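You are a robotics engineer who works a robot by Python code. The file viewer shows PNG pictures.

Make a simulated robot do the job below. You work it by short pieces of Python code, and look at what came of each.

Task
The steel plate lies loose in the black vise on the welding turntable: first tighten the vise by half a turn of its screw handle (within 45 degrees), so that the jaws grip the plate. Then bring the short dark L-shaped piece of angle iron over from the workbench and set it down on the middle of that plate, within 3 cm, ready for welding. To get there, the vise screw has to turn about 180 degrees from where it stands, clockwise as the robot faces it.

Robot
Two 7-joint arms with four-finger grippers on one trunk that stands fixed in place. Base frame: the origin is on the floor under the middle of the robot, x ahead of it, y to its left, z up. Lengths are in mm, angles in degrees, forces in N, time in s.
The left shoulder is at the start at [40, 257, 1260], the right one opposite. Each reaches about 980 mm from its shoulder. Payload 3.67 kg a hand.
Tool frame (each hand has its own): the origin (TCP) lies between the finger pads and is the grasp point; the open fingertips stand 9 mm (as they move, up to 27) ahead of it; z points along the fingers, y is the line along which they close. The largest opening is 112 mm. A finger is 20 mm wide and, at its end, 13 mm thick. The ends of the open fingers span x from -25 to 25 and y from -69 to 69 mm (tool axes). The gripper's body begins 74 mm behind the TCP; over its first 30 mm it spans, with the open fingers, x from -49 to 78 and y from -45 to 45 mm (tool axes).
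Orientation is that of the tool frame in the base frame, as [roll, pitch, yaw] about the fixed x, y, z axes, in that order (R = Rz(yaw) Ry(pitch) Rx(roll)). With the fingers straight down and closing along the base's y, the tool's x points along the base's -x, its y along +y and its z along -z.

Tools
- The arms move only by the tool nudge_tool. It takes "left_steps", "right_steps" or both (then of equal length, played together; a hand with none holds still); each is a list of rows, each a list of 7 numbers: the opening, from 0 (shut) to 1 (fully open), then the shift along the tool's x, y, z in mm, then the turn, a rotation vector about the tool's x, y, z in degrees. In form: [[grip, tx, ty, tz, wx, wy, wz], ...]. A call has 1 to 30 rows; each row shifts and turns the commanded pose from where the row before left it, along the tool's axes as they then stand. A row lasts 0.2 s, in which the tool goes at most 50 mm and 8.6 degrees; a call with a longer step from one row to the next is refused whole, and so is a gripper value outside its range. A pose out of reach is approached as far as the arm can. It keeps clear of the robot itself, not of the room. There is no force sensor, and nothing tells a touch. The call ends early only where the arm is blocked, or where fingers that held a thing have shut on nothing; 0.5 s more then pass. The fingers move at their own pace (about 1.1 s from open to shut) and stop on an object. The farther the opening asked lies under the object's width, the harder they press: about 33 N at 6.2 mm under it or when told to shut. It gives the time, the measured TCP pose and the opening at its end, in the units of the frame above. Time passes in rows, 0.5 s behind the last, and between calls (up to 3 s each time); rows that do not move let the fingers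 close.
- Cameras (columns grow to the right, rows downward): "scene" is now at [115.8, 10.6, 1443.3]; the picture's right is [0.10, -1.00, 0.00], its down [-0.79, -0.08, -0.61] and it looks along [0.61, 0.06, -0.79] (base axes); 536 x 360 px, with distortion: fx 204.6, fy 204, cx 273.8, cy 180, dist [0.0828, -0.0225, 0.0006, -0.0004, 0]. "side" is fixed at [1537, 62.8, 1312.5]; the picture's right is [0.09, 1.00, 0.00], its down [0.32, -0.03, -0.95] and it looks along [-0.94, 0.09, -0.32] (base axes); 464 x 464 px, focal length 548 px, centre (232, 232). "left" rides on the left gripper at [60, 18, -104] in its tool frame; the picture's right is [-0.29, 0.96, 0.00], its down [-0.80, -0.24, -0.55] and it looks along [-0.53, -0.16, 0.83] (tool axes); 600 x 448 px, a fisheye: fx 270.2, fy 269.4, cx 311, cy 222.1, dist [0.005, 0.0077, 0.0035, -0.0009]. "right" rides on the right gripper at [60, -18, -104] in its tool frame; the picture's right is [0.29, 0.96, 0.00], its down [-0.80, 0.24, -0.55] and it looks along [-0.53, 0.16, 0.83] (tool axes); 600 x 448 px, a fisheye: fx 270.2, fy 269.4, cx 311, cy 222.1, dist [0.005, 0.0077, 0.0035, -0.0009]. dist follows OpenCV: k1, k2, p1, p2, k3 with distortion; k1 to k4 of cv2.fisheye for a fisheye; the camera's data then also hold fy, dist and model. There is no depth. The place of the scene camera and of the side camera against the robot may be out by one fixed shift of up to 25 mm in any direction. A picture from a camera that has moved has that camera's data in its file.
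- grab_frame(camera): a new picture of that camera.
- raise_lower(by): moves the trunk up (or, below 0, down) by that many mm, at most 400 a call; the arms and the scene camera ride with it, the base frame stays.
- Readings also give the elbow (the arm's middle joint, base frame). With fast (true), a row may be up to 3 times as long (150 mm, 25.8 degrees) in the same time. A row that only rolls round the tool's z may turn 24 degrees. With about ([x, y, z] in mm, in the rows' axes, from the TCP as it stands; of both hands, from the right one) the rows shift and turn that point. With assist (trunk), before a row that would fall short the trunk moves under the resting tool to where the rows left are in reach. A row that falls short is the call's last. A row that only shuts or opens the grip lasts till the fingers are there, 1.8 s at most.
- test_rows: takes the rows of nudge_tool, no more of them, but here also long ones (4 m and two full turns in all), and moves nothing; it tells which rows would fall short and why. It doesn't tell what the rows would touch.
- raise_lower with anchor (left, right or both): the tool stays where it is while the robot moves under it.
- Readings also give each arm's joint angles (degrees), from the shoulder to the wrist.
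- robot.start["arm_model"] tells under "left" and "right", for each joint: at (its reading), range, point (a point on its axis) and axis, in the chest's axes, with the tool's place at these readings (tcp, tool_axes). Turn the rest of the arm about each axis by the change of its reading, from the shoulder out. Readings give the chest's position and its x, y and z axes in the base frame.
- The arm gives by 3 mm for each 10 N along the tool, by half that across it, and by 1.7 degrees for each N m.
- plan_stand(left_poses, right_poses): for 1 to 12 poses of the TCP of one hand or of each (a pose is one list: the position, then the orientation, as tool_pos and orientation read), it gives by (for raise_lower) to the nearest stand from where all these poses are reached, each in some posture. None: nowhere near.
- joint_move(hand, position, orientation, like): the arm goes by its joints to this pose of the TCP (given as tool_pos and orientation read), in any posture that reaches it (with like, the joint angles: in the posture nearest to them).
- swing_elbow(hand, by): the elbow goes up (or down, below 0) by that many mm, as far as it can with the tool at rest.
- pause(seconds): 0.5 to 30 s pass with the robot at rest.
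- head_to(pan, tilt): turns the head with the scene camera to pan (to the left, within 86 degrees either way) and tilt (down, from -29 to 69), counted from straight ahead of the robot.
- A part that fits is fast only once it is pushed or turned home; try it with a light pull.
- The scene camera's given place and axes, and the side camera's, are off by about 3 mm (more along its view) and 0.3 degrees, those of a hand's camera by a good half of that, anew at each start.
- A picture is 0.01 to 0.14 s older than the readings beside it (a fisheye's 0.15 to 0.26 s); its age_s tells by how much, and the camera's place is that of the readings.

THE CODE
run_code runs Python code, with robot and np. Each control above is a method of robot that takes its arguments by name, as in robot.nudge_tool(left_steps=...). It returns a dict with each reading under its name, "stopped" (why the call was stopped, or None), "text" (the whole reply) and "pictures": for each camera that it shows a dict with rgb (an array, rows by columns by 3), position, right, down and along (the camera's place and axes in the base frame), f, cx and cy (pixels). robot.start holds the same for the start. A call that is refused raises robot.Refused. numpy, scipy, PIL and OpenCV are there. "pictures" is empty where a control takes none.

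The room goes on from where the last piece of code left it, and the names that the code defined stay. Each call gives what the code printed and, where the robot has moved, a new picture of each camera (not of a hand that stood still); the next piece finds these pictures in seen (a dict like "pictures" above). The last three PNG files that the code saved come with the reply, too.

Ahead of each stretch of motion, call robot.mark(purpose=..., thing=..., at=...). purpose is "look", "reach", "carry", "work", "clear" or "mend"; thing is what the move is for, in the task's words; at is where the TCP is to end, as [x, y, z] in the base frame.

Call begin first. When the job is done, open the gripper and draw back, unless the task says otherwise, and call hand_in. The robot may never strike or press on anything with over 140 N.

Request:
begin()

```text
The code runs in /workdir/runs/start0.
t: 0.0
left_tool_pos: [503.1, 439.1, 1155.5]
left_orientation: [179.9, 0.1, -179.9]
left_gripper_width: 111.9
left_joint angles: [-20.6, 113.4, 24.9, 105.7, 111.7, -86.4, 24.3]
left_elbow: [123.2, 572.3, 1392.9]
right_tool_pos: [424.1, -69.6, 1225.0]
right_orientation: [180.0, -0.1, 179.9]
right_gripper_width: 111.8
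right_joint angles: [100.1, 36.6, -73.0, 114.5, -72.5, 107.1, -98.2]
right_elbow: [334.6, -441.7, 1322.1]
trunk travel left (down, up): [-381.0, 133.0]
chest position: [4.9, 1.4, 1258.0]
chest axes: [[1.0, 0.0004, -0.0041], [-0.0004, 1.0, -0.0013], [0.0041, 0.0013, 1.0]]
head pan, tilt: [5.5, 52.1]
at 0 s; pictures: scene, right, left, side
```

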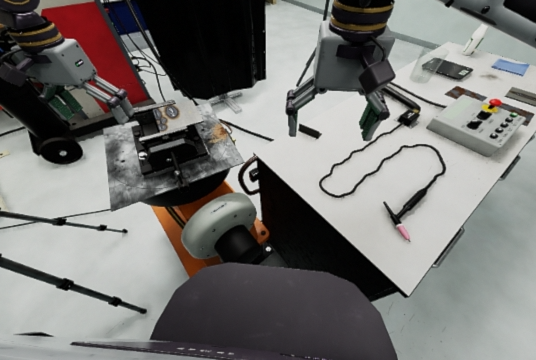

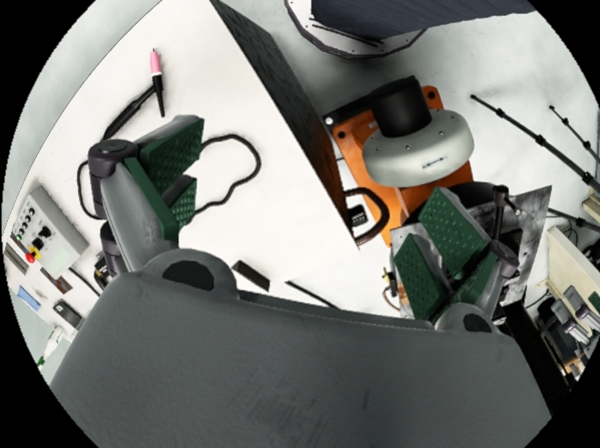

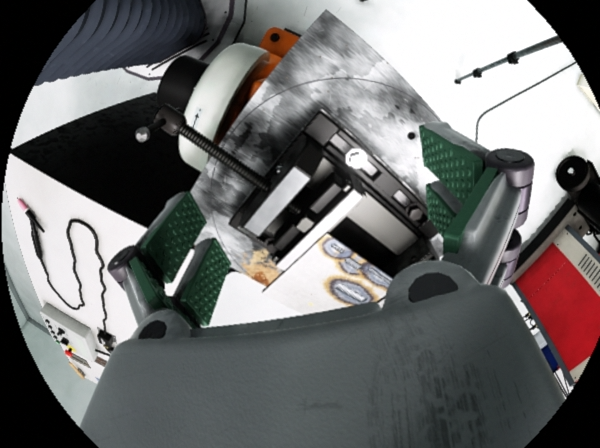

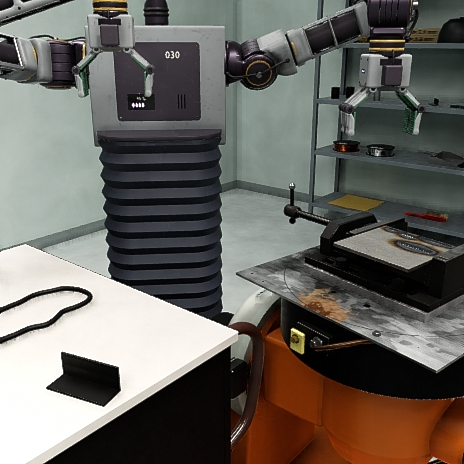

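```python
import numpy as np, cv2
from PIL import Image
S=robot.start
print(S.keys())
for k,p in S['pictures'].items():
    print(k,{a:b for a,b in p.items() if a!='rgb'})
print(S['arm_model'])
def crop(p,box,scale,name,gamma=1.0):
    im=p['rgb'] if isinstance(p,dict) else p
    x0,y0,x1,y1=box
    c=im[y0:y1,x0:x1].astype(np.float32)/255
    c=(c**gamma*255).astype(np.uint8)
    c=cv2.resize(c,None,fx=scale,fy=scale,interpolation=cv2.INTER_CUBIC)
    Image.fromarray(c).save(name)
    return c
P=S['pictures']
crop(P['side'],(230,160,464,380),4,'a.png',0.7)
crop(P['scene'],(90,80,260,220),6,'b.png',0.7)
crop(P['left'],(110,50,450,320),3,'c.png',0.7)
```

```text
dict_keys(['stopped', 'text', 't', 'left_tool_pos', 'left_orientation', 'left_gripper_width', 'left_joint angles', 'left_elbow', 'right_tool_pos', 'right_orientation', 'right_gripper_width', 'right_joint angles', 'right_elbow', 'trunk travel left (down, up)', 'chest position', 'chest axes', 'head pan, tilt', 'pictures', 'arm_model'])
scene {'position': array([ 115.8,   10.6, 1443.3]), 'right': array([ 9.550e-02, -9.954e-01,  9.000e-04]), 'down': array([-0.7882, -0.0762, -0.6107]), 'along': array([ 0.608 ,  0.0576, -0.7918]), 'f': 204.6, 'cx': 273.8, 'cy': 180.0, 'fy': 204.0, 'dist': array([ 0.0828, -0.0225,  0.0006, -0.0004,  0.    ]), 'model': 'radial', 'age_s': 0.027}
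right {'position': array([ 365.1,  -87.4, 1329.5]), 'right': array([-2.862e-01,  9.582e-01,  1.000e-04]), 'down': array([0.7983, 0.2384, 0.5531]), 'along': array([ 0.5299,  0.1584, -0.8331]), 'f': 270.2, 'cx': 311.0, 'cy': 222.1, 'fy': 269.4, 'dist': array([ 0.005 ,  0.0077,  0.0035, -0.0009]), 'model': 'fisheye', 'age_s': 0.193}
left {'position': array([ 441. ,  456.6, 1258.4]), 'right': array([ 0.2873,  0.9578, -0.0021]), 'down': array([ 0.7978, -0.2381,  0.554 ]), 'along': array([ 0.5301, -0.1609, -0.8325]), 'f': 270.2, 'cx': 311.0, 'cy': 222.1, 'fy': 269.4, 'dist': array([ 0.005 ,  0.0077,  0.0035, -0.0009]), 'model': 'fisheye', 'age_s': 0.183}
side {'position': array([1537. ,   62.8, 1312.5]), 'right': array([0.0932, 0.9956, 0.    ]), 'down': array([ 0.3214, -0.0301, -0.9465]), 'along': array([-0.9423,  0.0882, -0.3228]), 'f': 548.0, 'cx': 232.0, 'cy': 232.0, 'age_s': 0.075}
{'left': {'at': [-20.55, 113.44, 24.91, 105.71, 111.66, -86.45, 24.29], 'range': [[-66.0, 170.0], [-23.0, 147.0], [-147.0, 147.0], [2.0, 144.0], [-164.0, 164.0], [-115.0, 115.0], [-172.0, 172.0]], 'point': [[34.9, 179.4, 1.3], [34.9, 254.9, 1.4], [49.5, 351.6, 40.9], [115.3, 571.8, 134.4], [244.6, 546.5, 139.4], [492.0, 435.2, 124.2], [492.4, 435.3, 69.2]], 'axis': [[0.0, -1.0, -0.0013], [0.9378, 0.0005, -0.3473], [-0.1381, -0.917, -0.3742], [0.1059, 0.362, -0.9262], [-0.9106, 0.4096, 0.0559], [-0.4105, -0.9119, -0.0048], [-0.0075, -0.0019, 1.0]], 'slides': [False, False, False, False, False, False, False], 'tcp': [493.7, 435.6, -97.3], 'tool_axes': [[-1.0, -0.001, -0.0075], [-0.001, 1.0, 0.0019], [0.0075, 0.0019, -1.0]]}, 'right': {'at': [100.15, 36.62, -72.99, 114.51, -72.52, 107.09, -98.2], 'range': [[-66.0, 170.0], [-23.0, 147.0], [-147.0, 147.0], [2.0, 144.0], [-164.0, 164.0], [-115.0, 115.0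], [-172.0, 172.0]], 'point': [[34.9, -182.7, 0.8], [34.9, -258.2, 0.7], [118.1, -321.1, 15.9], [328.8, -443.1, 63.9], [376.1, -329.5, 111.3], [412.8, -72.6, 191.9], [413.2, -72.5, 136.9]], 'axis': [[0.0, -1.0, -0.0013], [0.1802, 0.0013, -0.9836], [0.7895, -0.5966, 0.1438], [-0.3439, -0.2359, 0.9089], [0.135, 0.9454, 0.2965], [-0.9896, 0.1434, -0.0067], [0.0071, 0.0018, -1.0]], 'slides': [False, False, False, False, False, False, False], 'tcp': [414.4, -72.2, -29.6], 'tool_axes': [[-1.0, 0.0008, -0.0071], [0.0008, 1.0, 0.0018], [0.0071, 0.0018, -1.0]]}}
at 0 s; pictures: a.png, b.png, c.png
```

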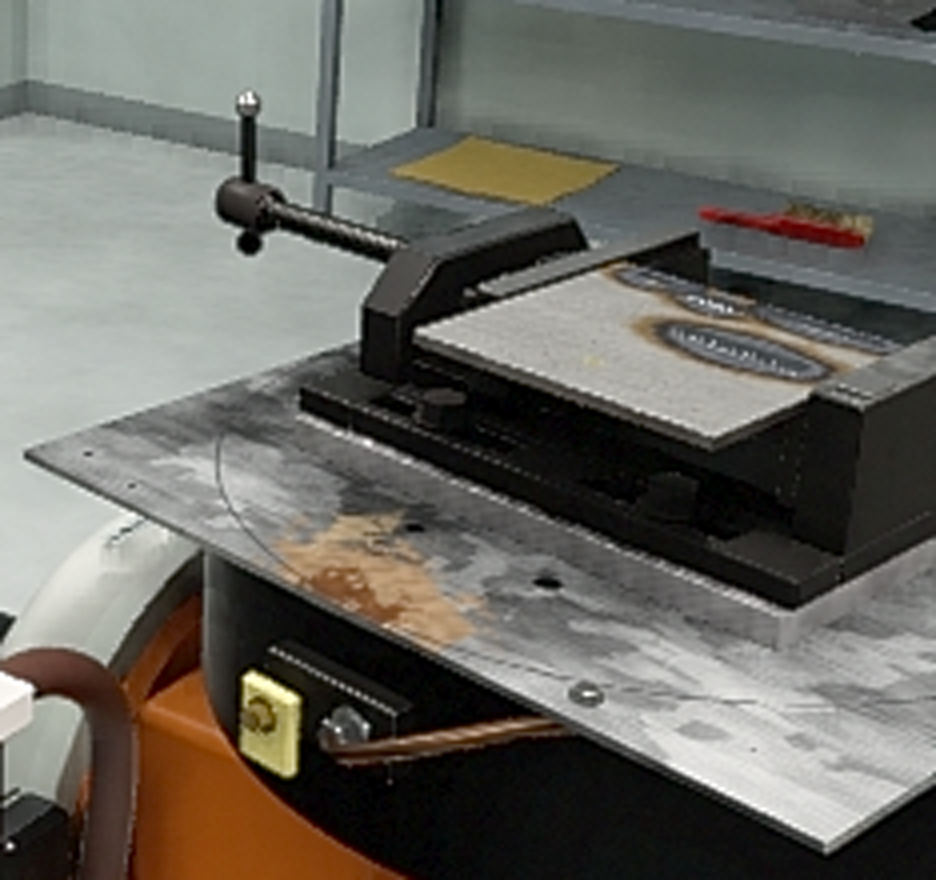

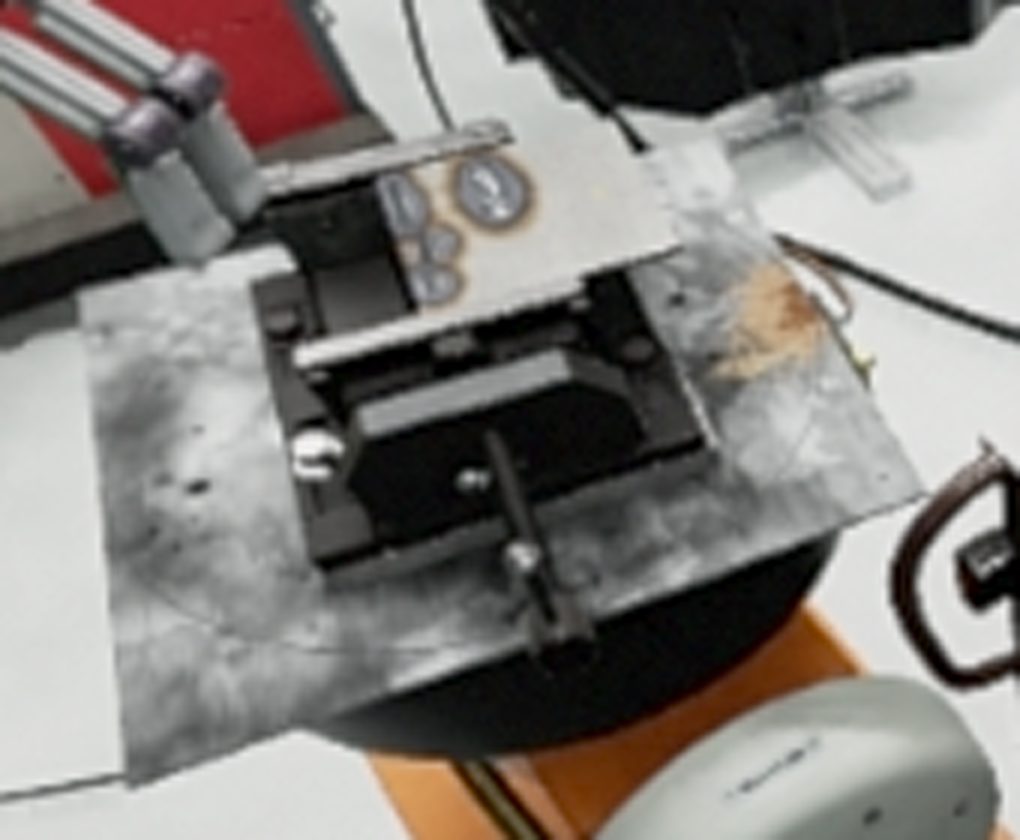

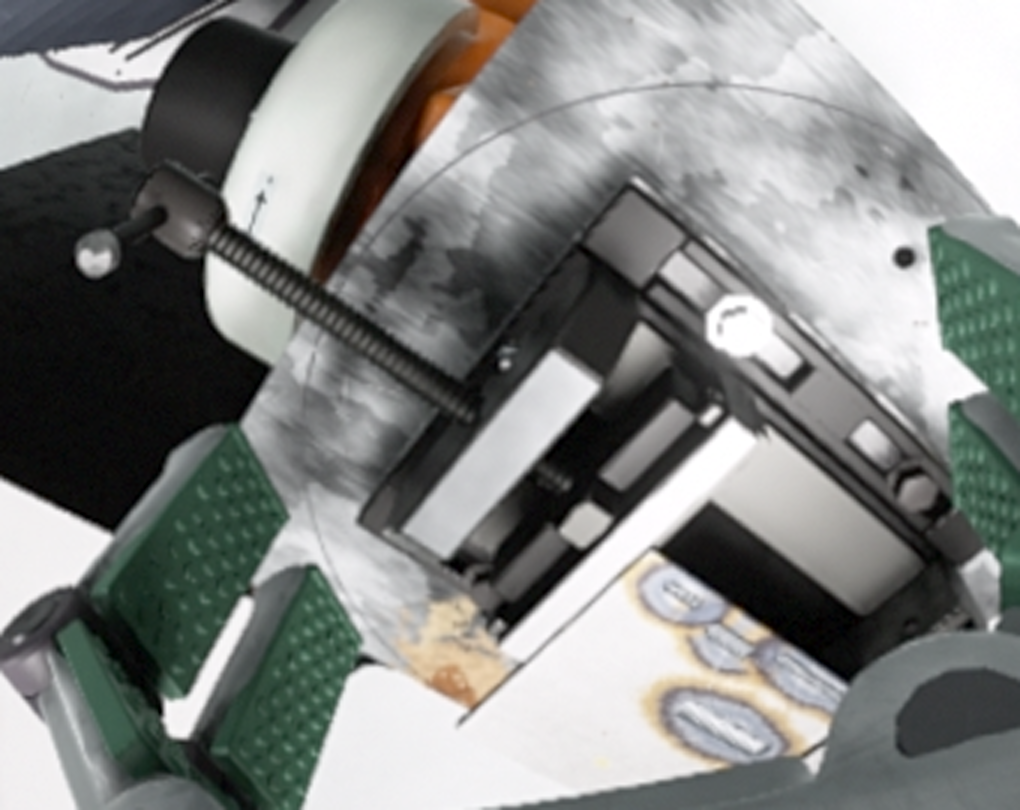

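```python
from scipy.spatial.transform import Rotation as Rot
from scipy.optimize import least_squares
def grab(cam,n=6):
    ims=[]
    for i in range(n):
        r=robot.grab_frame(camera=cam); p=r['pictures'][cam]; ims.append(p['rgb'].astype(np.float32))
    p=dict(p); p['rgb']=np.clip(np.mean(ims,0)+.5,0,255).astype(np.uint8); p['f32']=np.mean(ims,0)
    return p
def K(p): return np.array([[p['f'],0,p['cx']],[0,p.get('fy',p['f']),p['cy']],[0,0,1.]])
def Rc(p):
    M=np.array([p['right'],p['down'],p['along']],float)
    u,s,v=np.linalg.svd(M); return u@v
def ray(p,uv):
    pt=np.array(uv,float).reshape(1,1,2)
    m=p.get('model')
    if m=='fisheye': n=cv2.fisheye.undistortPoints(pt,K(p),np.array(p['dist'],float))[0,0]
    elif m=='radial': n=cv2.undistortPointsIter(pt,K(p),np.array(p['dist'],float),None,None,(3,100,1e-9))[0,0]
    else: n=((pt[0,0]-[p['cx'],p['cy']])/p['f'])
    d=Rc(p).T@np.array([n[0],n[1],1.]); return np.array(p['position'],float),d/np.linalg.norm(d)
def proj(p,X):
    X=np.atleast_2d(np.array(X,float)); c=(X-np.array(p['position']))@Rc(p).T
    m=p.get('model')
    if m=='fisheye':
        r=np.hypot(c[:,0],c[:,1]); th=np.arctan2(r,c[:,2]); k=p['dist']
        td=th*(1+k[0]*th**2+k[1]*th**4+k[2]*th**6+k[3]*th**8)
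        return np.c_[p['f']*td*c[:,0]/r+p['cx'],p['fy']*td*c[:,1]/r+p['cy']]
    d=np.array(p['dist'],float) if m=='radial' else np.zeros(5)
    return cv2.projectPoints(c,np.zeros(3),np.zeros(3),K(p),d)[0][:,0]
def tri(obs):
    A=np.zeros((3,3));b=np.zeros(3);L=[]
    for p,uv in obs:
        o,d=ray(p,uv); M=np.eye(3)-np.outer(d,d);A+=M;b+=M@o;L.append((o,M))
    X=np.linalg.solve(A,b); return X,[round(float(np.linalg.norm(M@(X-o))),1) for o,M in L]
def onz(p,uv,z):
    o,d=ray(p,uv); return o+d*(z-o[2])/d[2]
def view(p,box,scale,name,gamma=1.0,pts=None,step=10,lines=None):
    im=p['f32'] if 'f32' in p else p['rgb'].astype(np.float32)
    x0,y0,x1,y1=box
    c=np.clip(cv2.resize(im[y0:y1,x0:x1]/255,None,fx=scale,fy=scale,interpolation=cv2.INTER_CUBIC),0,1)
    c=np.ascontiguousarray((c**gamma*255).astype(np.uint8))
    f=lambda u,v:(int(round((u-x0+.5)*scale-.5)),int(round((v-y0+.5)*scale-.5)))
    for u in range((x0//step+1)*step,x1,step):
        a=f(u,y0)[0]; cv2.line(c,(a,0),(a,8),(255,255,0),1); cv2.putText(c,str(u),(a-12,20),0,.4,(255,0,255),1)
    for v in range((y0//step+1)*step,y1,step):
        a=f(x0,v)[1]; cv2.line(c,(0,a),(8,a),(255,255,0),1); cv2.putText(c,str(v),(10,a+4),0,.4,(255,0,255),1)
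        for u in range((x0//step+1)*step,x1,step): cv2.circle(c,f(u,v),1,(0,200,255),-1)
    if pts is not None:
        for u,v in pts: cv2.drawMarker(c,f(u,v),(255,0,0),cv2.MARKER_CROSS,10,1)
    if lines is not None:
        for L in lines:
            for a,b in zip(L[:-1],L[1:]): cv2.line(c,f(*a),f(*b),(255,0,0),1,cv2.LINE_AA)
    Image.fromarray(c).save(name)
P0={c:grab(c) for c in ['scene','side','left','right']}
print(robot.grab_frame(camera='side')['text'])
view(P0['side'],(270,170,350,250),11,'a.png',0.6)
view(P0['scene'],(150,140,200,200),15,'b.png',0.5)
view(P0['left'],(120,90,290,210),6,'c.png',0.6)
```

```text
taken
at 0 s; pictures: a.png, b.png, c.png
```

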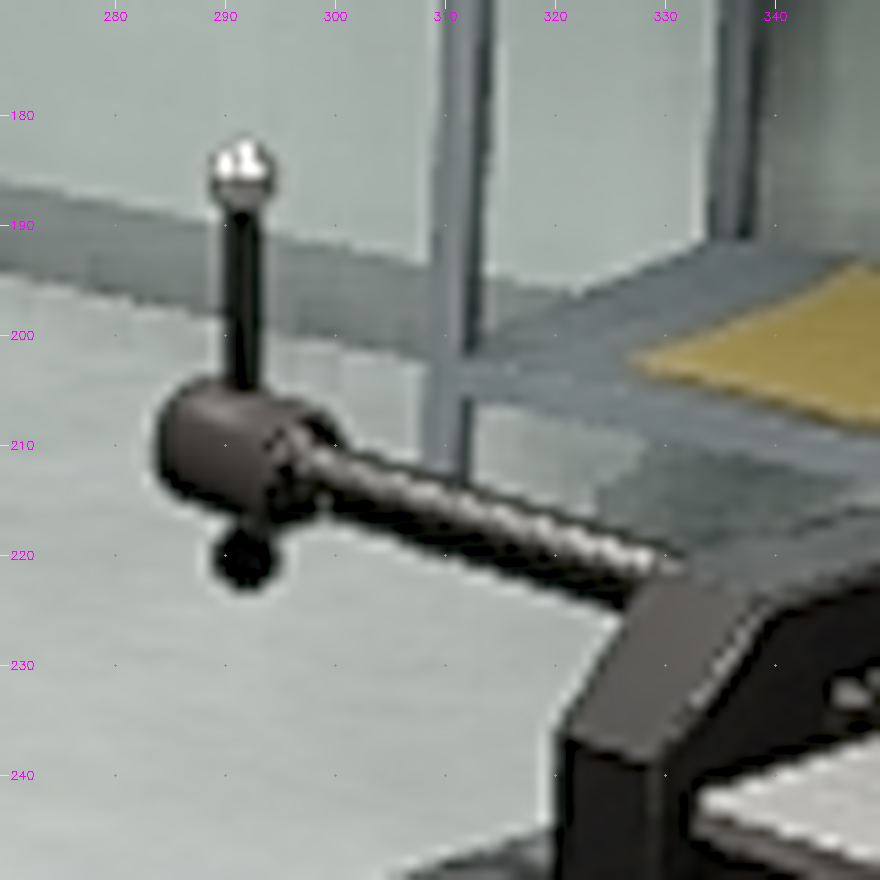

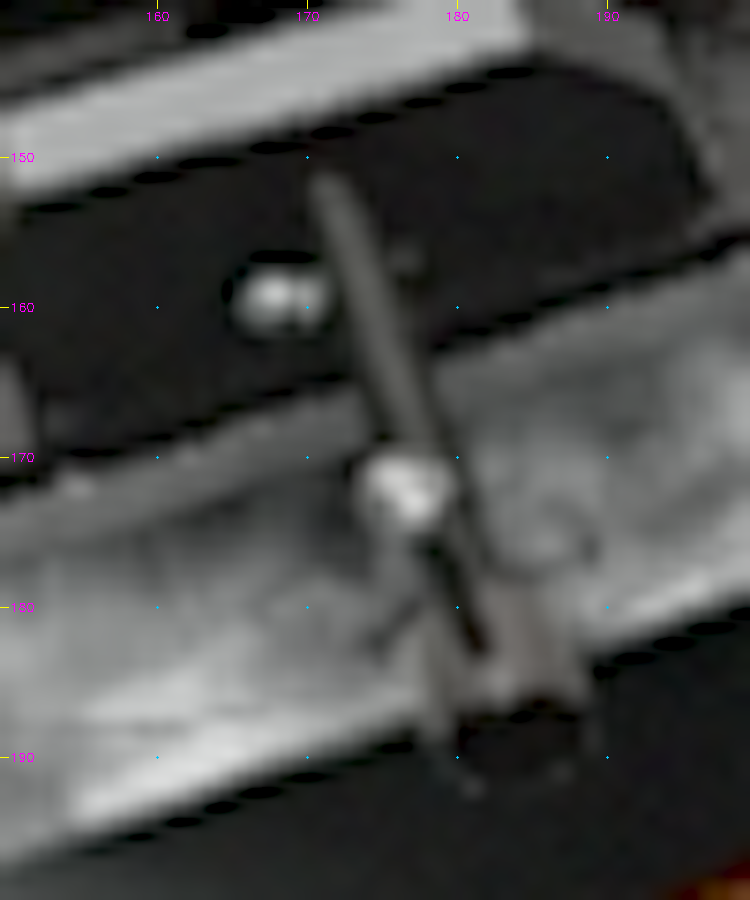

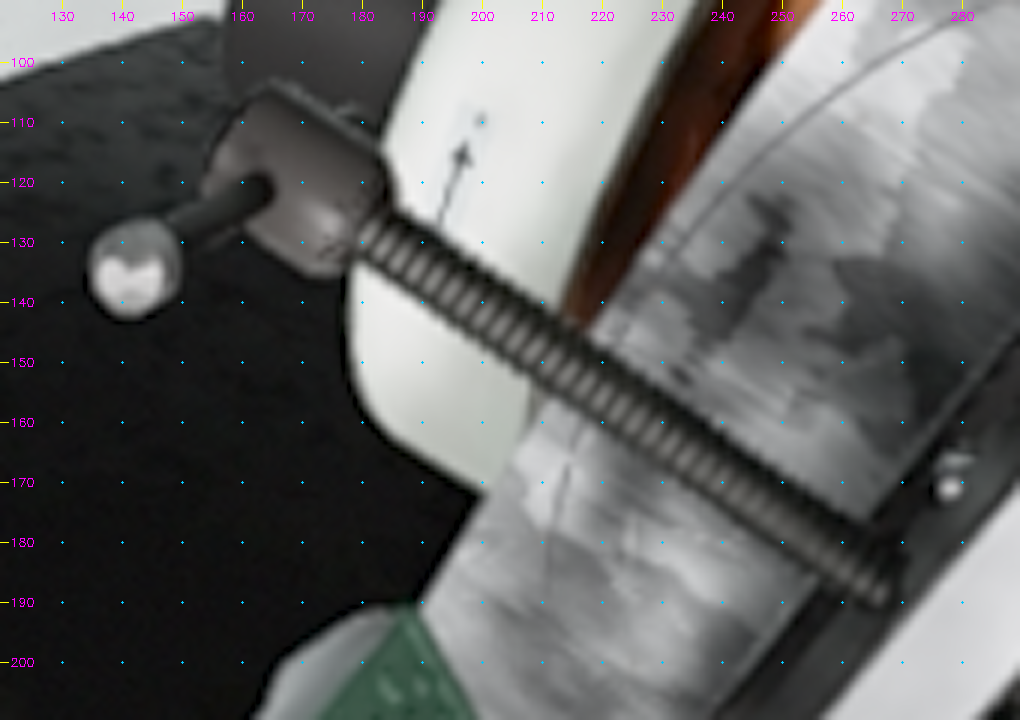

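```python
view(P0['right'],(440,160,570,320),6,'a.png',0.6)
view(P0['right'],(215,235,375,320),6,'b.png',0.6)
view(P0['side'],(35,335,135,420),10,'c.png',0.5)
print(tri([(P0['side'],(291.5,185.4)),(P0['scene'],(176.3,172.3)),(P0['left'],(142,134.4))]))
```

```text
(array([ 437.17268539,  290.68457013, 1033.80302784]), [0.9, 5.1, 5.0])
at 0 s; pictures: a.png, b.png, c.png
```

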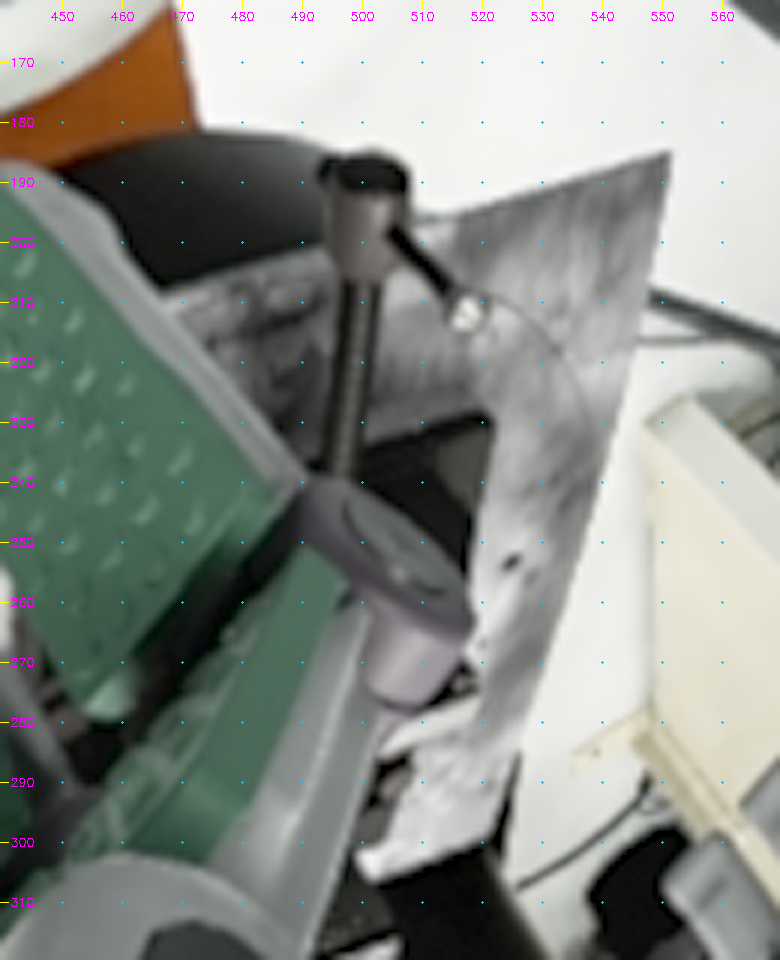

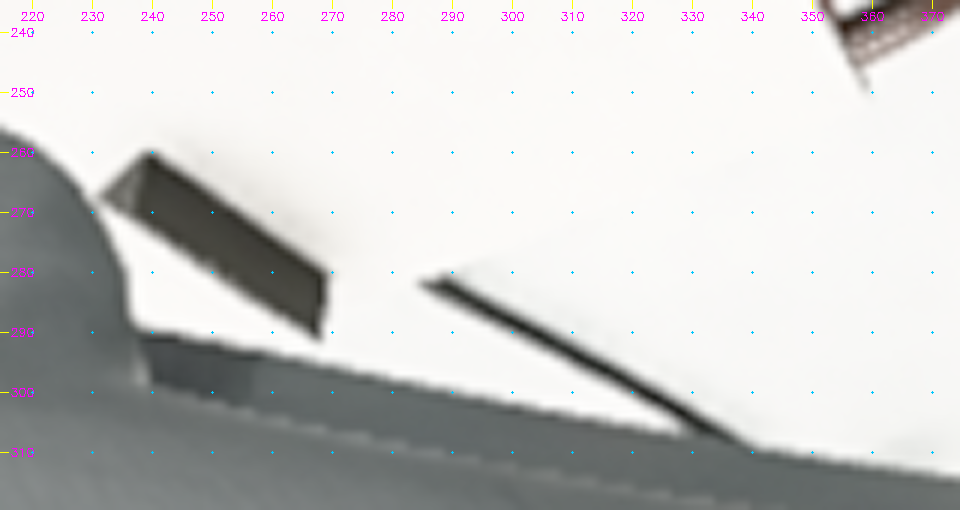

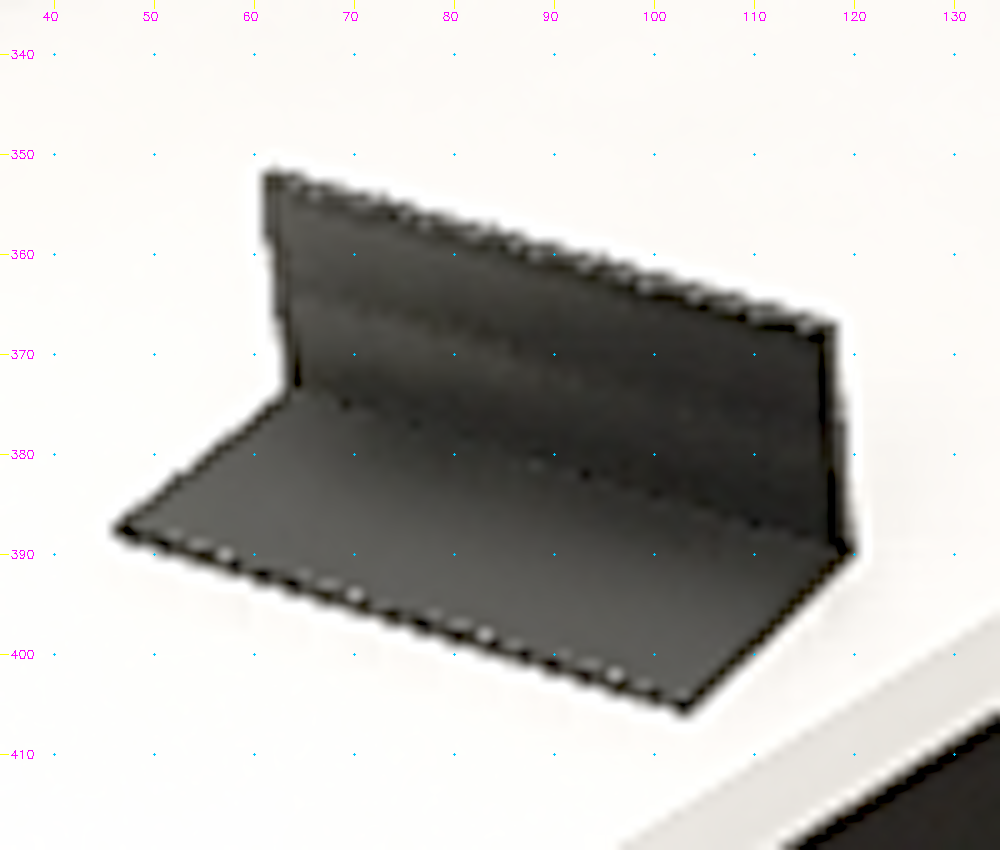

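```python
view(P0['scene'],(95,90,265,220),6,'a.png',0.9)
view(P0['side'],(225,200,464,385),5,'b.png',0.7)
view(P0['left'],(200,0,450,320),4,'c.png',1.3)
```

```text
at 0 s; pictures: a.png, b.png, c.png
```

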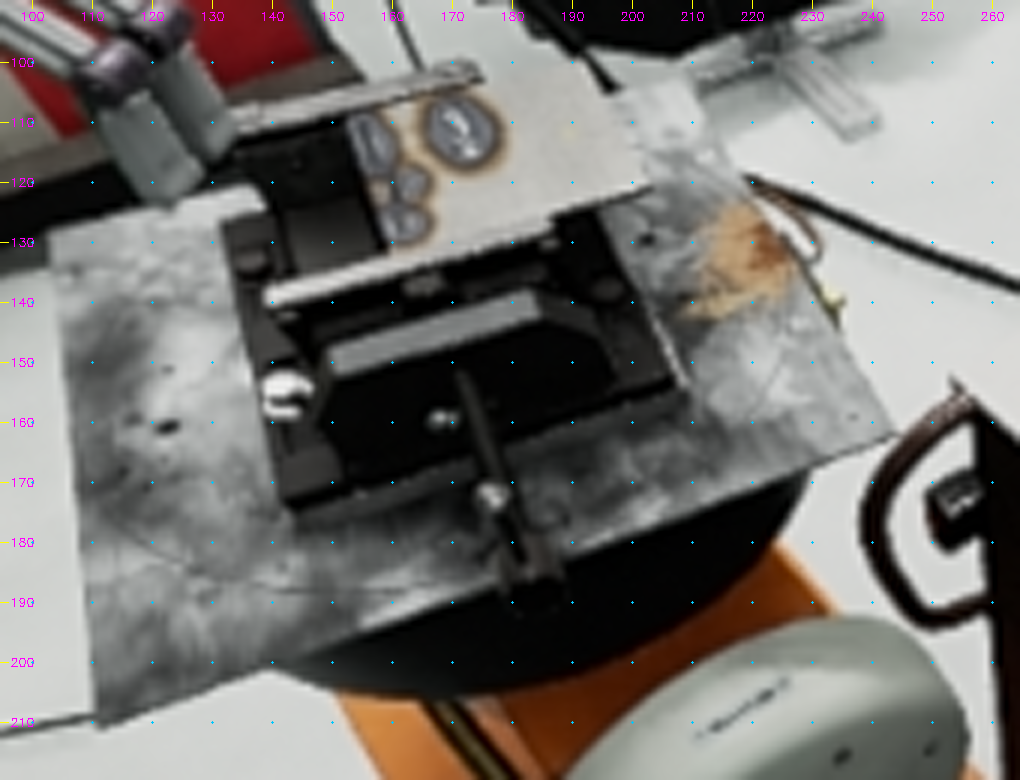

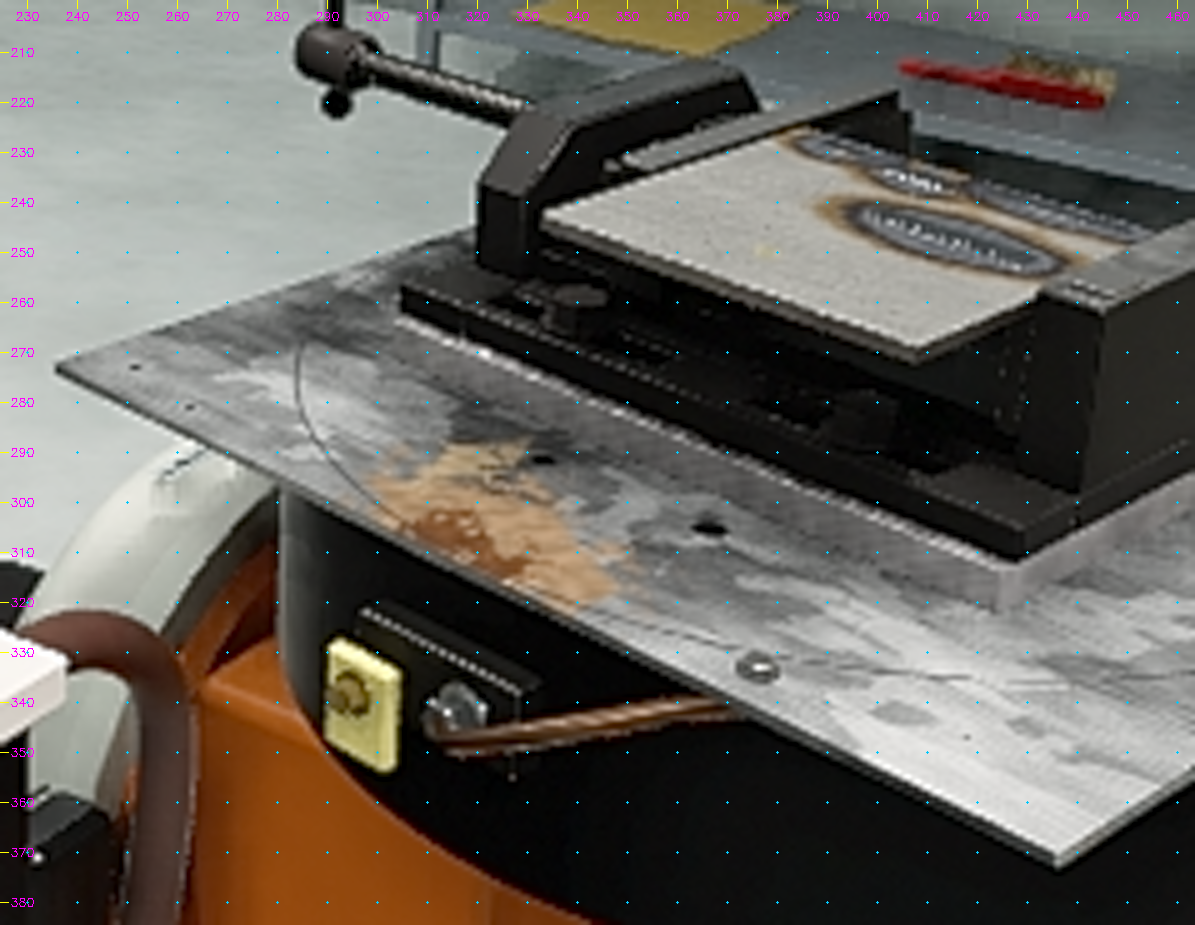

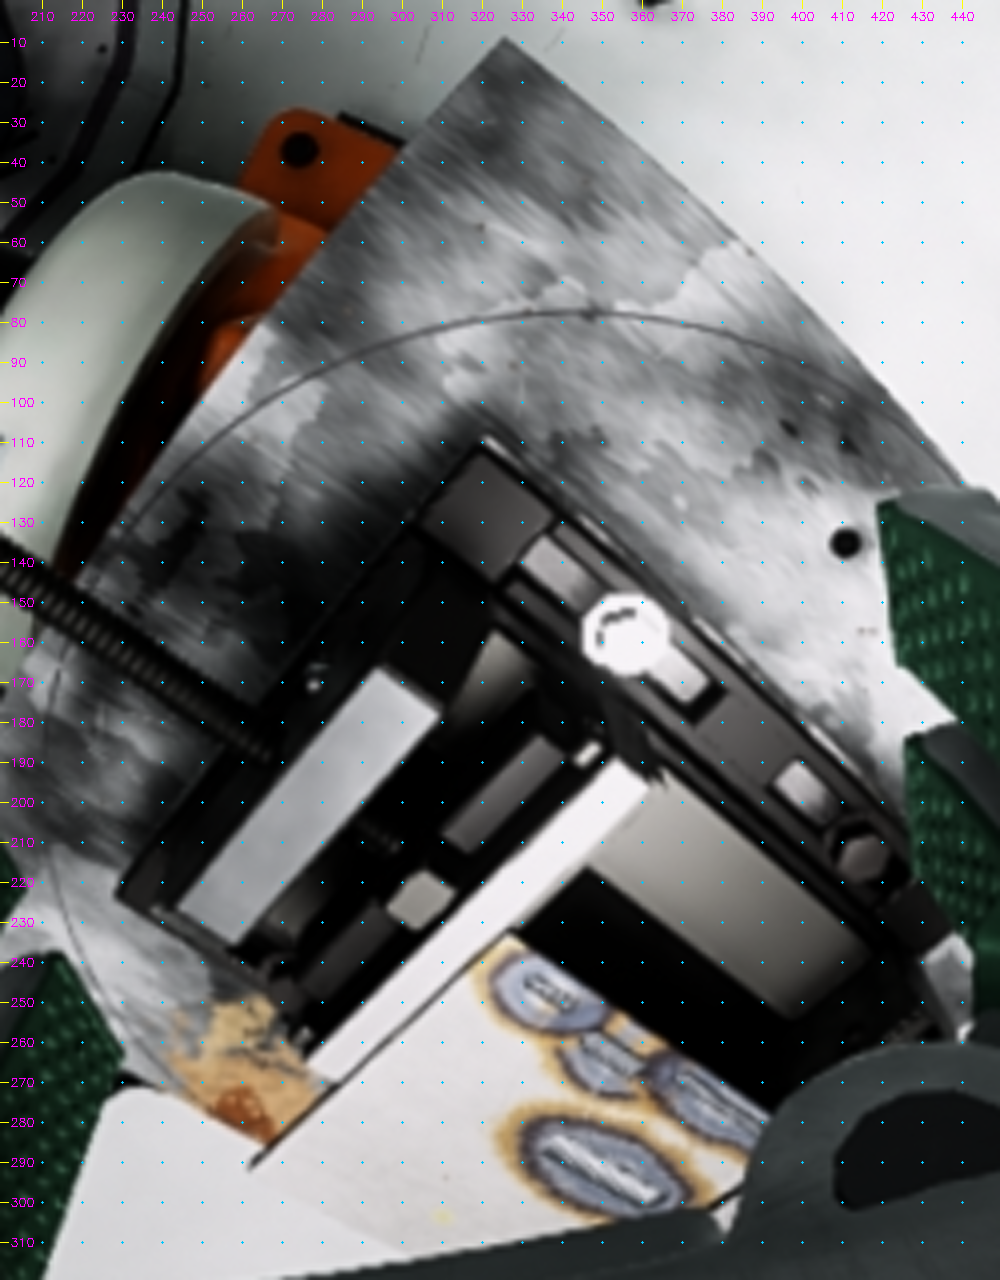

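```python
view(P0['scene'],(240,105,340,170),10,'a.png',0.8)
view(P0['right'],(340,200,440,330),7,'b.png',1.3)
view(P0['right'],(222,250,282,300),16,'c.png',0.7,step=5)
```

```text
at 0 s; pictures: a.png, b.png, c.png
```

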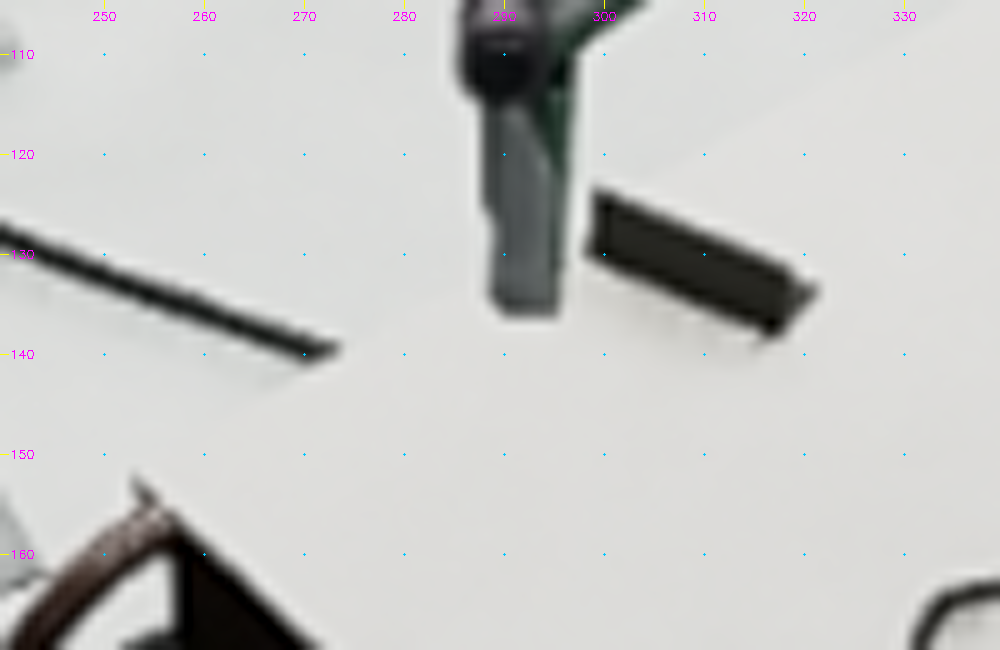

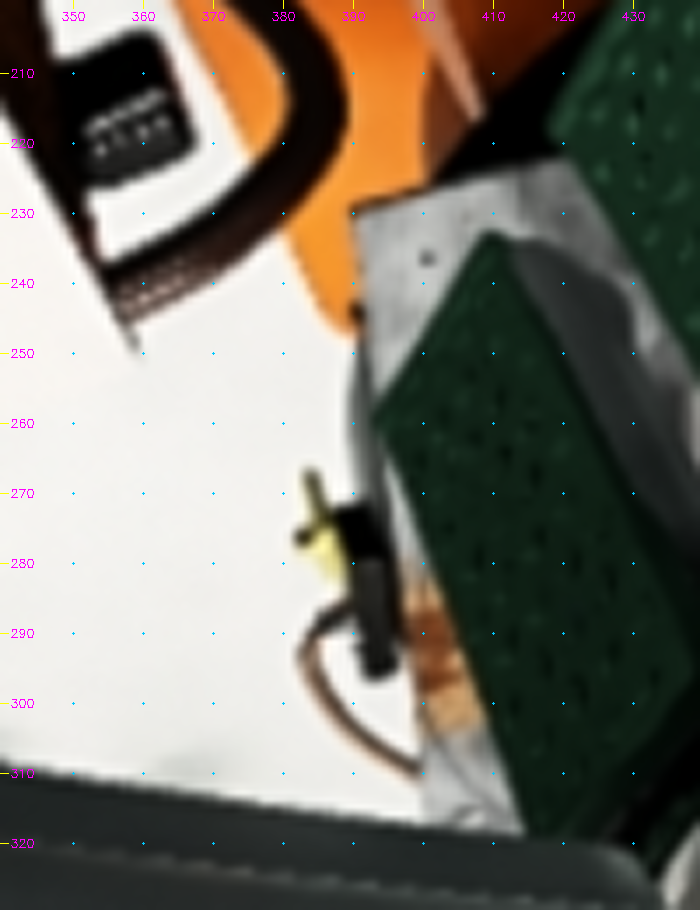

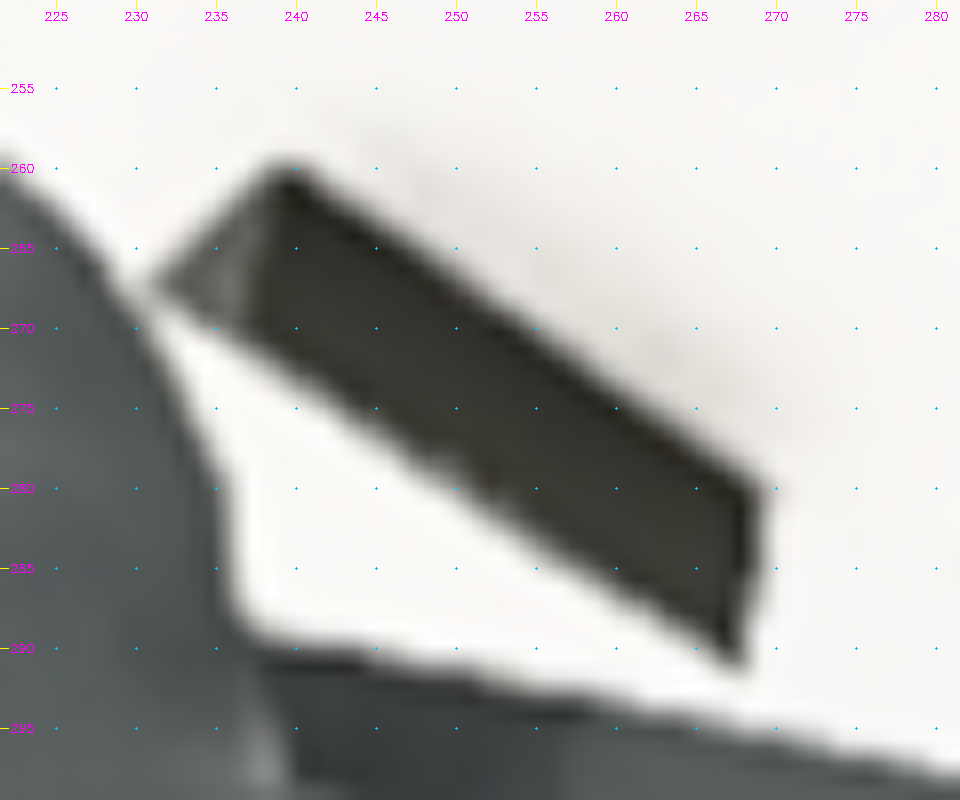

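```python
OBS={
'ball':dict(side=(291.5,185.4),scene=(176.3,172.3),left=(142,134.4),right=(517.2,212)),
'A':dict(scene=(110.5,210.8),left=(325.7,8.7),right=(551.3,184.8)),
'B':dict(scene=(244,162),side=(235.5,272.5),right=(389.7,229.2)),
'Bdot':dict(scene=(237,159),side=(251.6,273),right=(400.6,236.4)),
'C':dict(scene=(209.5,103),side=(436.3,371)),
'h1':dict(scene=(122.5,160.7),left=(410.8,135.2),right=(525,253.2)),
'h2':dict(scene=(202.4,129.6),side=(366.3,305)),
'pNR':dict(scene=(203.5,120.8),side=(333,241.7),left=(262,292)),
'pNL':dict(scene=(159.5,132),side=(383,225),left=(327,233)),
'weld':dict(scene=(171.6,111.7),side=(415,247),left=(350,293)),
'yel':dict(side=(377,249.7),left=(310.5,303.8)),
'bench':dict(side=(238,331.7),scene=(253,152.2),right=(359.3,250.3)),
'aTL':dict(side=(118,367),scene=(299,123.2),right=(268,291.7)),
'aTR':dict(side=(61.3,351.7),scene=(318.7,131.3),right=(236.7,271)),
'aFR':dict(side=(46,387.3),scene=(321.7,133.6),right=(230.5,267.4)),
'aBL':dict(side=(120.3,390),scene=(298,130),right=(269.6,280)),
}
CAM=dict(P0)
def adj(p,x):
    q=dict(p); M=Rc(p)@Rot.from_rotvec(np.radians(x[3:6])).as_matrix().T
    q['position']=np.array(p['position'])+x[:3]; q['right'],q['down'],q['along']=M; return q
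def bundle(shared):
    names=list(OBS); cams=['scene','side','left','right']
    X0=np.concatenate([tri([(CAM[c],uv) for c,uv in OBS[n].items()])[0] for n in names])
    def un(x):
        C={}
        for i,c in enumerate(cams):
            e=x[6*i:6*i+6].copy()
            if c=='scene': e[:3]+=x[24:27]
            if c=='side': e[:3]+=x[24:27] if shared else x[27:30]
            C[c]=adj(CAM[c],e)
        return C,dict(zip(names,x[30:].reshape(-1,3)))
    def res(x):
        C,X=un(x); r=[]
        for n in names:
            for c,uv in OBS[n].items(): r+=list((proj(C[c],X[n])[0]-uv)/0.5)
        for i,c in enumerate(cams):
            s=1 if i<2 else .55
            r+=list(x[6*i:6*i+3]/(2.2*s))+list(x[6*i+3:6*i+6]/(.22*s))
        r+=list(x[24:30]/13)
        return np.array(r)
    s=least_squares(res,np.r_[np.zeros(30),X0]); C,X=un(s.x)
    print('cost',s.cost,'\n',s.x[:24].reshape(4,6).round(2),s.x[24:30].round(1))
    for n in names: print(n,X[n].round(1),[ (c,(proj(C[c],X[n])[0]-uv).round(1).tolist()) for c,uv in OBS[n].items()])
    return C,X,s.x
np.set_printoptions(suppress=True,precision=2)
C1,X1,x1=bundle(True);C2,X2,x2=bundle(False)
```

```text
cost 20.218322910384803 
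 [[-0.98 -0.29  2.18 -0.01 -0.12 -0.09]
 [ 1.08 -0.09 -2.14 -0.06 -0.2  -0.31]
 [-0.08 -0.97  0.06 -0.05 -0.01  0.04]
 [ 0.05  1.08 -0.07  0.08 -0.05  0.09]] [  3.6 -13.2   1.3  -0.   -0.    0. ]
ball [ 441.9  283.4 1029.5] [('side', [-0.1, -0.0]), ('scene', [-0.3, -0.1]), ('left', [0.0, 0.1]), ('right', [-0.0, -0.3])]
A [377.6 491.6 908.3] [('scene', [-0.2, 0.1]), ('left', [-0.0, 0.0]), ('right', [-0.1, 0.1])]
B [605.9 148.5 907.1] [('scene', [0.2, -0.0]), ('side', [0.0, 0.0]), ('right', [0.1, -0.0])]
Bdot [614.9 177.5 908.9] [('scene', [-0.4, 0.2]), ('side', [-0.0, -0.1]), ('right', [-0.2, 0.1])]
C [955.  374.6 907.3] [('scene', [-0.5, -0.3]), ('side', [-0.1, 0.1])]
h1 [563.9 558.5 913. ] [('scene', [-0.2, 0.1]), ('left', [-0.0, 0.1]), ('right', [-0.1, 0.0])]
h2 [762.8 346.1 908.5] [('scene', [0.2, 0.1]), ('side', [0.1, -0.1])]
pNR [704.2 301.2 998.1] [('scene', [-0.5, -0.2]), ('side', [-0.1, 0.2]), ('left', [-0.1, 0.0])]
pNL [626.3 418.4 998.8] [('scene', [0.6, 0.2]), ('side', [1.3, -0.3]), ('left', [-0.6, -0.1])]
weld [742.3 425.3 998.4] [('scene', [0.4, -0.2]), ('side', [-0.9, 0.1]), ('left', [1.0, 0.0])]
yel [748.2 361.7 998.5] [('side', [0.3, 0.0]), ('left', [-0.3, -0.0])]
bench [718.1 140.2 845.5] [('side', [-0.5, 0.2]), ('scene', [-0.2, 0.2]), ('right', [0.5, 0.3])]
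aTL [873.8 -43.1 888.2] [('side', [-0.0, 0.0]), ('scene', [0.1, -0.1]), ('right', [0.1, -0.1])]
aTR [ 826.5 -128.1  888.7] [('side', [0.4, 0.1]), ('scene', [0.5, -0.3]), ('right', [-0.3, -0.1])]
aFR [ 857.9 -147.5  851.5] [('side', [-0.0, 0.0]), ('scene', [0.1, -0.1]), ('right', [0.1, -0.1])]
aBL [872.5 -42.8 849.9] [('side', [-0.2, 0.0]), ('scene', [0.1, 0.3]), ('right', [0.4, 0.2])]
cost 17.341745732715733 
 [[ 0.05 -0.39  0.16 -0.06 -0.   -0.1 ]
 [ 0.34 -0.39 -0.15 -0.03  0.08 -0.27]
 [-0.01 -0.18 -0.02 -0.01 -0.    0.07]
 [-0.11  0.42  0.02  0.04 -0.03  0.06]] [  1.7 -13.7   5.5  11.9 -13.5  -5.3]
ball [ 442.   283.7 1028.5] [('side', [-0.0, 0.1]), ('scene', [-0.2, -0.1]), ('left', [0.0, 0.1]), ('right', [0.0, -0.2])]
A [377.4 492.8 906.6] [('scene', [-0.1, 0.0]), ('left', [-0.0, 0.0]), ('right', [-0.0, 0.0])]
B [606.7 148.3 905.1] [('scene', [0.2, -0.0]), ('side', [0.1, -0.0]), ('right', [0.0, -0.0])]
Bdot [615.8 177.3 906.9] [('scene', [-0.4, 0.2]), ('side', [0.0, -0.1]), ('right', [-0.3, 0.0])]
C [958.2 375.2 904.1] [('scene', [-0.4, -0.2]), ('side', [-0.1, 0.1])]
h1 [564.7 560.2 910.8] [('scene', [-0.2, 0.1]), ('left', [-0.0, 0.1]), ('right', [-0.1, 0.0])]
h2 [764.7 346.7 906. ] [('scene', [0.3, 0.1]), ('side', [0.1, -0.1])]
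pNR [706.  301.5 996.2] [('scene', [-0.4, -0.2]), ('side', [-0.2, 0.1]), ('left', [-0.0, -0.0])]
pNL [627.4 419.3 997.2] [('scene', [0.7, 0.2]), ('side', [1.2, -0.4]), ('left', [-0.6, -0.2])]
weld [744.4 426.3 996.4] [('scene', [0.5, -0.2]), ('side', [-0.9, 0.0]), ('left', [1.0, 0.0])]
yel [750.5 362.2 996.5] [('side', [0.2, 0.0]), ('left', [-0.2, -0.0])]
bench [719.6 140.  842.8] [('side', [-0.4, 0.1]), ('scene', [-0.2, 0.2]), ('right', [0.4, 0.3])]
aTL [876.9 -44.2 885.1] [('side', [-0.0, 0.0]), ('scene', [-0.1, -0.1]), ('right', [0.0, -0.1])]
aTR [ 829.2 -129.6  885.8] [('side', [0.3, 0.1]), ('scene', [0.3, -0.2]), ('right', [-0.3, -0.1])]
aFR [ 860.7 -149.   848.3] [('side', [-0.1, -0.0]), ('scene', [-0.0, -0.1]), ('right', [0.1, -0.1])]
aBL [875.4 -43.9 846.7] [('side', [-0.2, -0.0]), ('scene', [0.0, 0.3]), ('right', [0.3, 0.2])]
at 0 s; pictures: none, as the robot has not moved
```

```python
C=C2;X=X2
yaw=np.radians(33.2); a=np.array([np.cos(yaw),np.sin(yaw),0]); l=np.array([-a[1],a[0],0]); up=np.array([0,0,1.])
def onplane(p,uv,P,n):
    o,d=ray(p,uv); return o+d*((P-o)@n)/(d@n)
ball=X['ball']
print('low ball',onplane(C['side'],(292,220.2),ball,a),onplane(C['side'],(292,220.2),ball,l))
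print('screw pts side',[onplane(C['side'],uv,ball,l).round(1) for uv in [(302,213.7),(325,221.8)]])
for uv in [(185,130.3),(220,153.5),(260,181)]: print('left screw',onplane(C['left'],uv,ball,l),onz(C['left'],uv,974))
for uv in [(499.8,208),(496.3,236)]: print('right screw',onplane(C['right'],uv,ball,l),onz(C['right'],uv,974))
for uv in [(172.5,153),(177,165)]: print('scene screw',onplane(C['scene'],uv,ball,l),onz(C['scene'],uv,974))
def circ(c,r,u,v,n=25): return np.array([c+r*(np.cos(t)*u+np.sin(t)*v) for t in np.linspace(0,2*np.pi,n)])
def sph(p,c,r):
    d=c-p['position'];d/=np.linalg.norm(d);u=np.cross(d,[0.3,.2,1]);u/=np.linalg.norm(u);return circ(c,r,u,np.cross(d,u))
def hmodel(p,H,ang=0,Rh=13.5,h0=-13,h1=17,Lt=55,Lb=22):
    b=Rot.from_rotvec(a*np.radians(ang)).apply(up)
    L=[circ(H+a*h0,Rh,l,up),circ(H+a*h1,Rh,l,up),sph(p,H+b*Lt,6.5),sph(p,H-b*Lb,6.5),np.array([H+b*t for t in np.linspace(-Lb,Lt,6)]),np.array([H+a*t for t in np.linspace(0,150,10)]),circ(H+a*150,7,l,up)]
    return [proj(p,x) for x in L]
H=ball-up*55
view(C['side'],(270,170,350,250),11,'a.png',0.6,lines=hmodel(C['side'],H))
view(C['right'],(475,175,535,245),12,'b.png',0.6,lines=hmodel(C['right'],H))
view(C['left'],(120,90,290,210),6,'c.png',0.6,lines=hmodel(C['left'],H))
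```

```text
low ball [439.11 288.15 950.73] [446.47 286.56 953.1 ]
screw pts side [array([470.4, 302.2, 974.4]), array([524. , 337.3, 972.5])]
left screw [461.79 296.58 966.84] [461.28 300.51 974.  ]
left screw [504.61 324.61 963.81] [502.41 329.16 974.  ]
left screw [554.24 357.08 962.22] [549.73 361.03 974.  ]
right screw [462.63 297.13 977.24] [463.53 300.67 974.  ]
right screw [516.77 332.56 978.55] [518.74 338.01 974.  ]
scene screw [555.65 358.   978.95] [560.27 361.81 974.  ]
scene screw [514.44 331.03 971.01] [511.95 328.94 974.  ]
at 0 s; pictures: a.png, b.png, c.png
```

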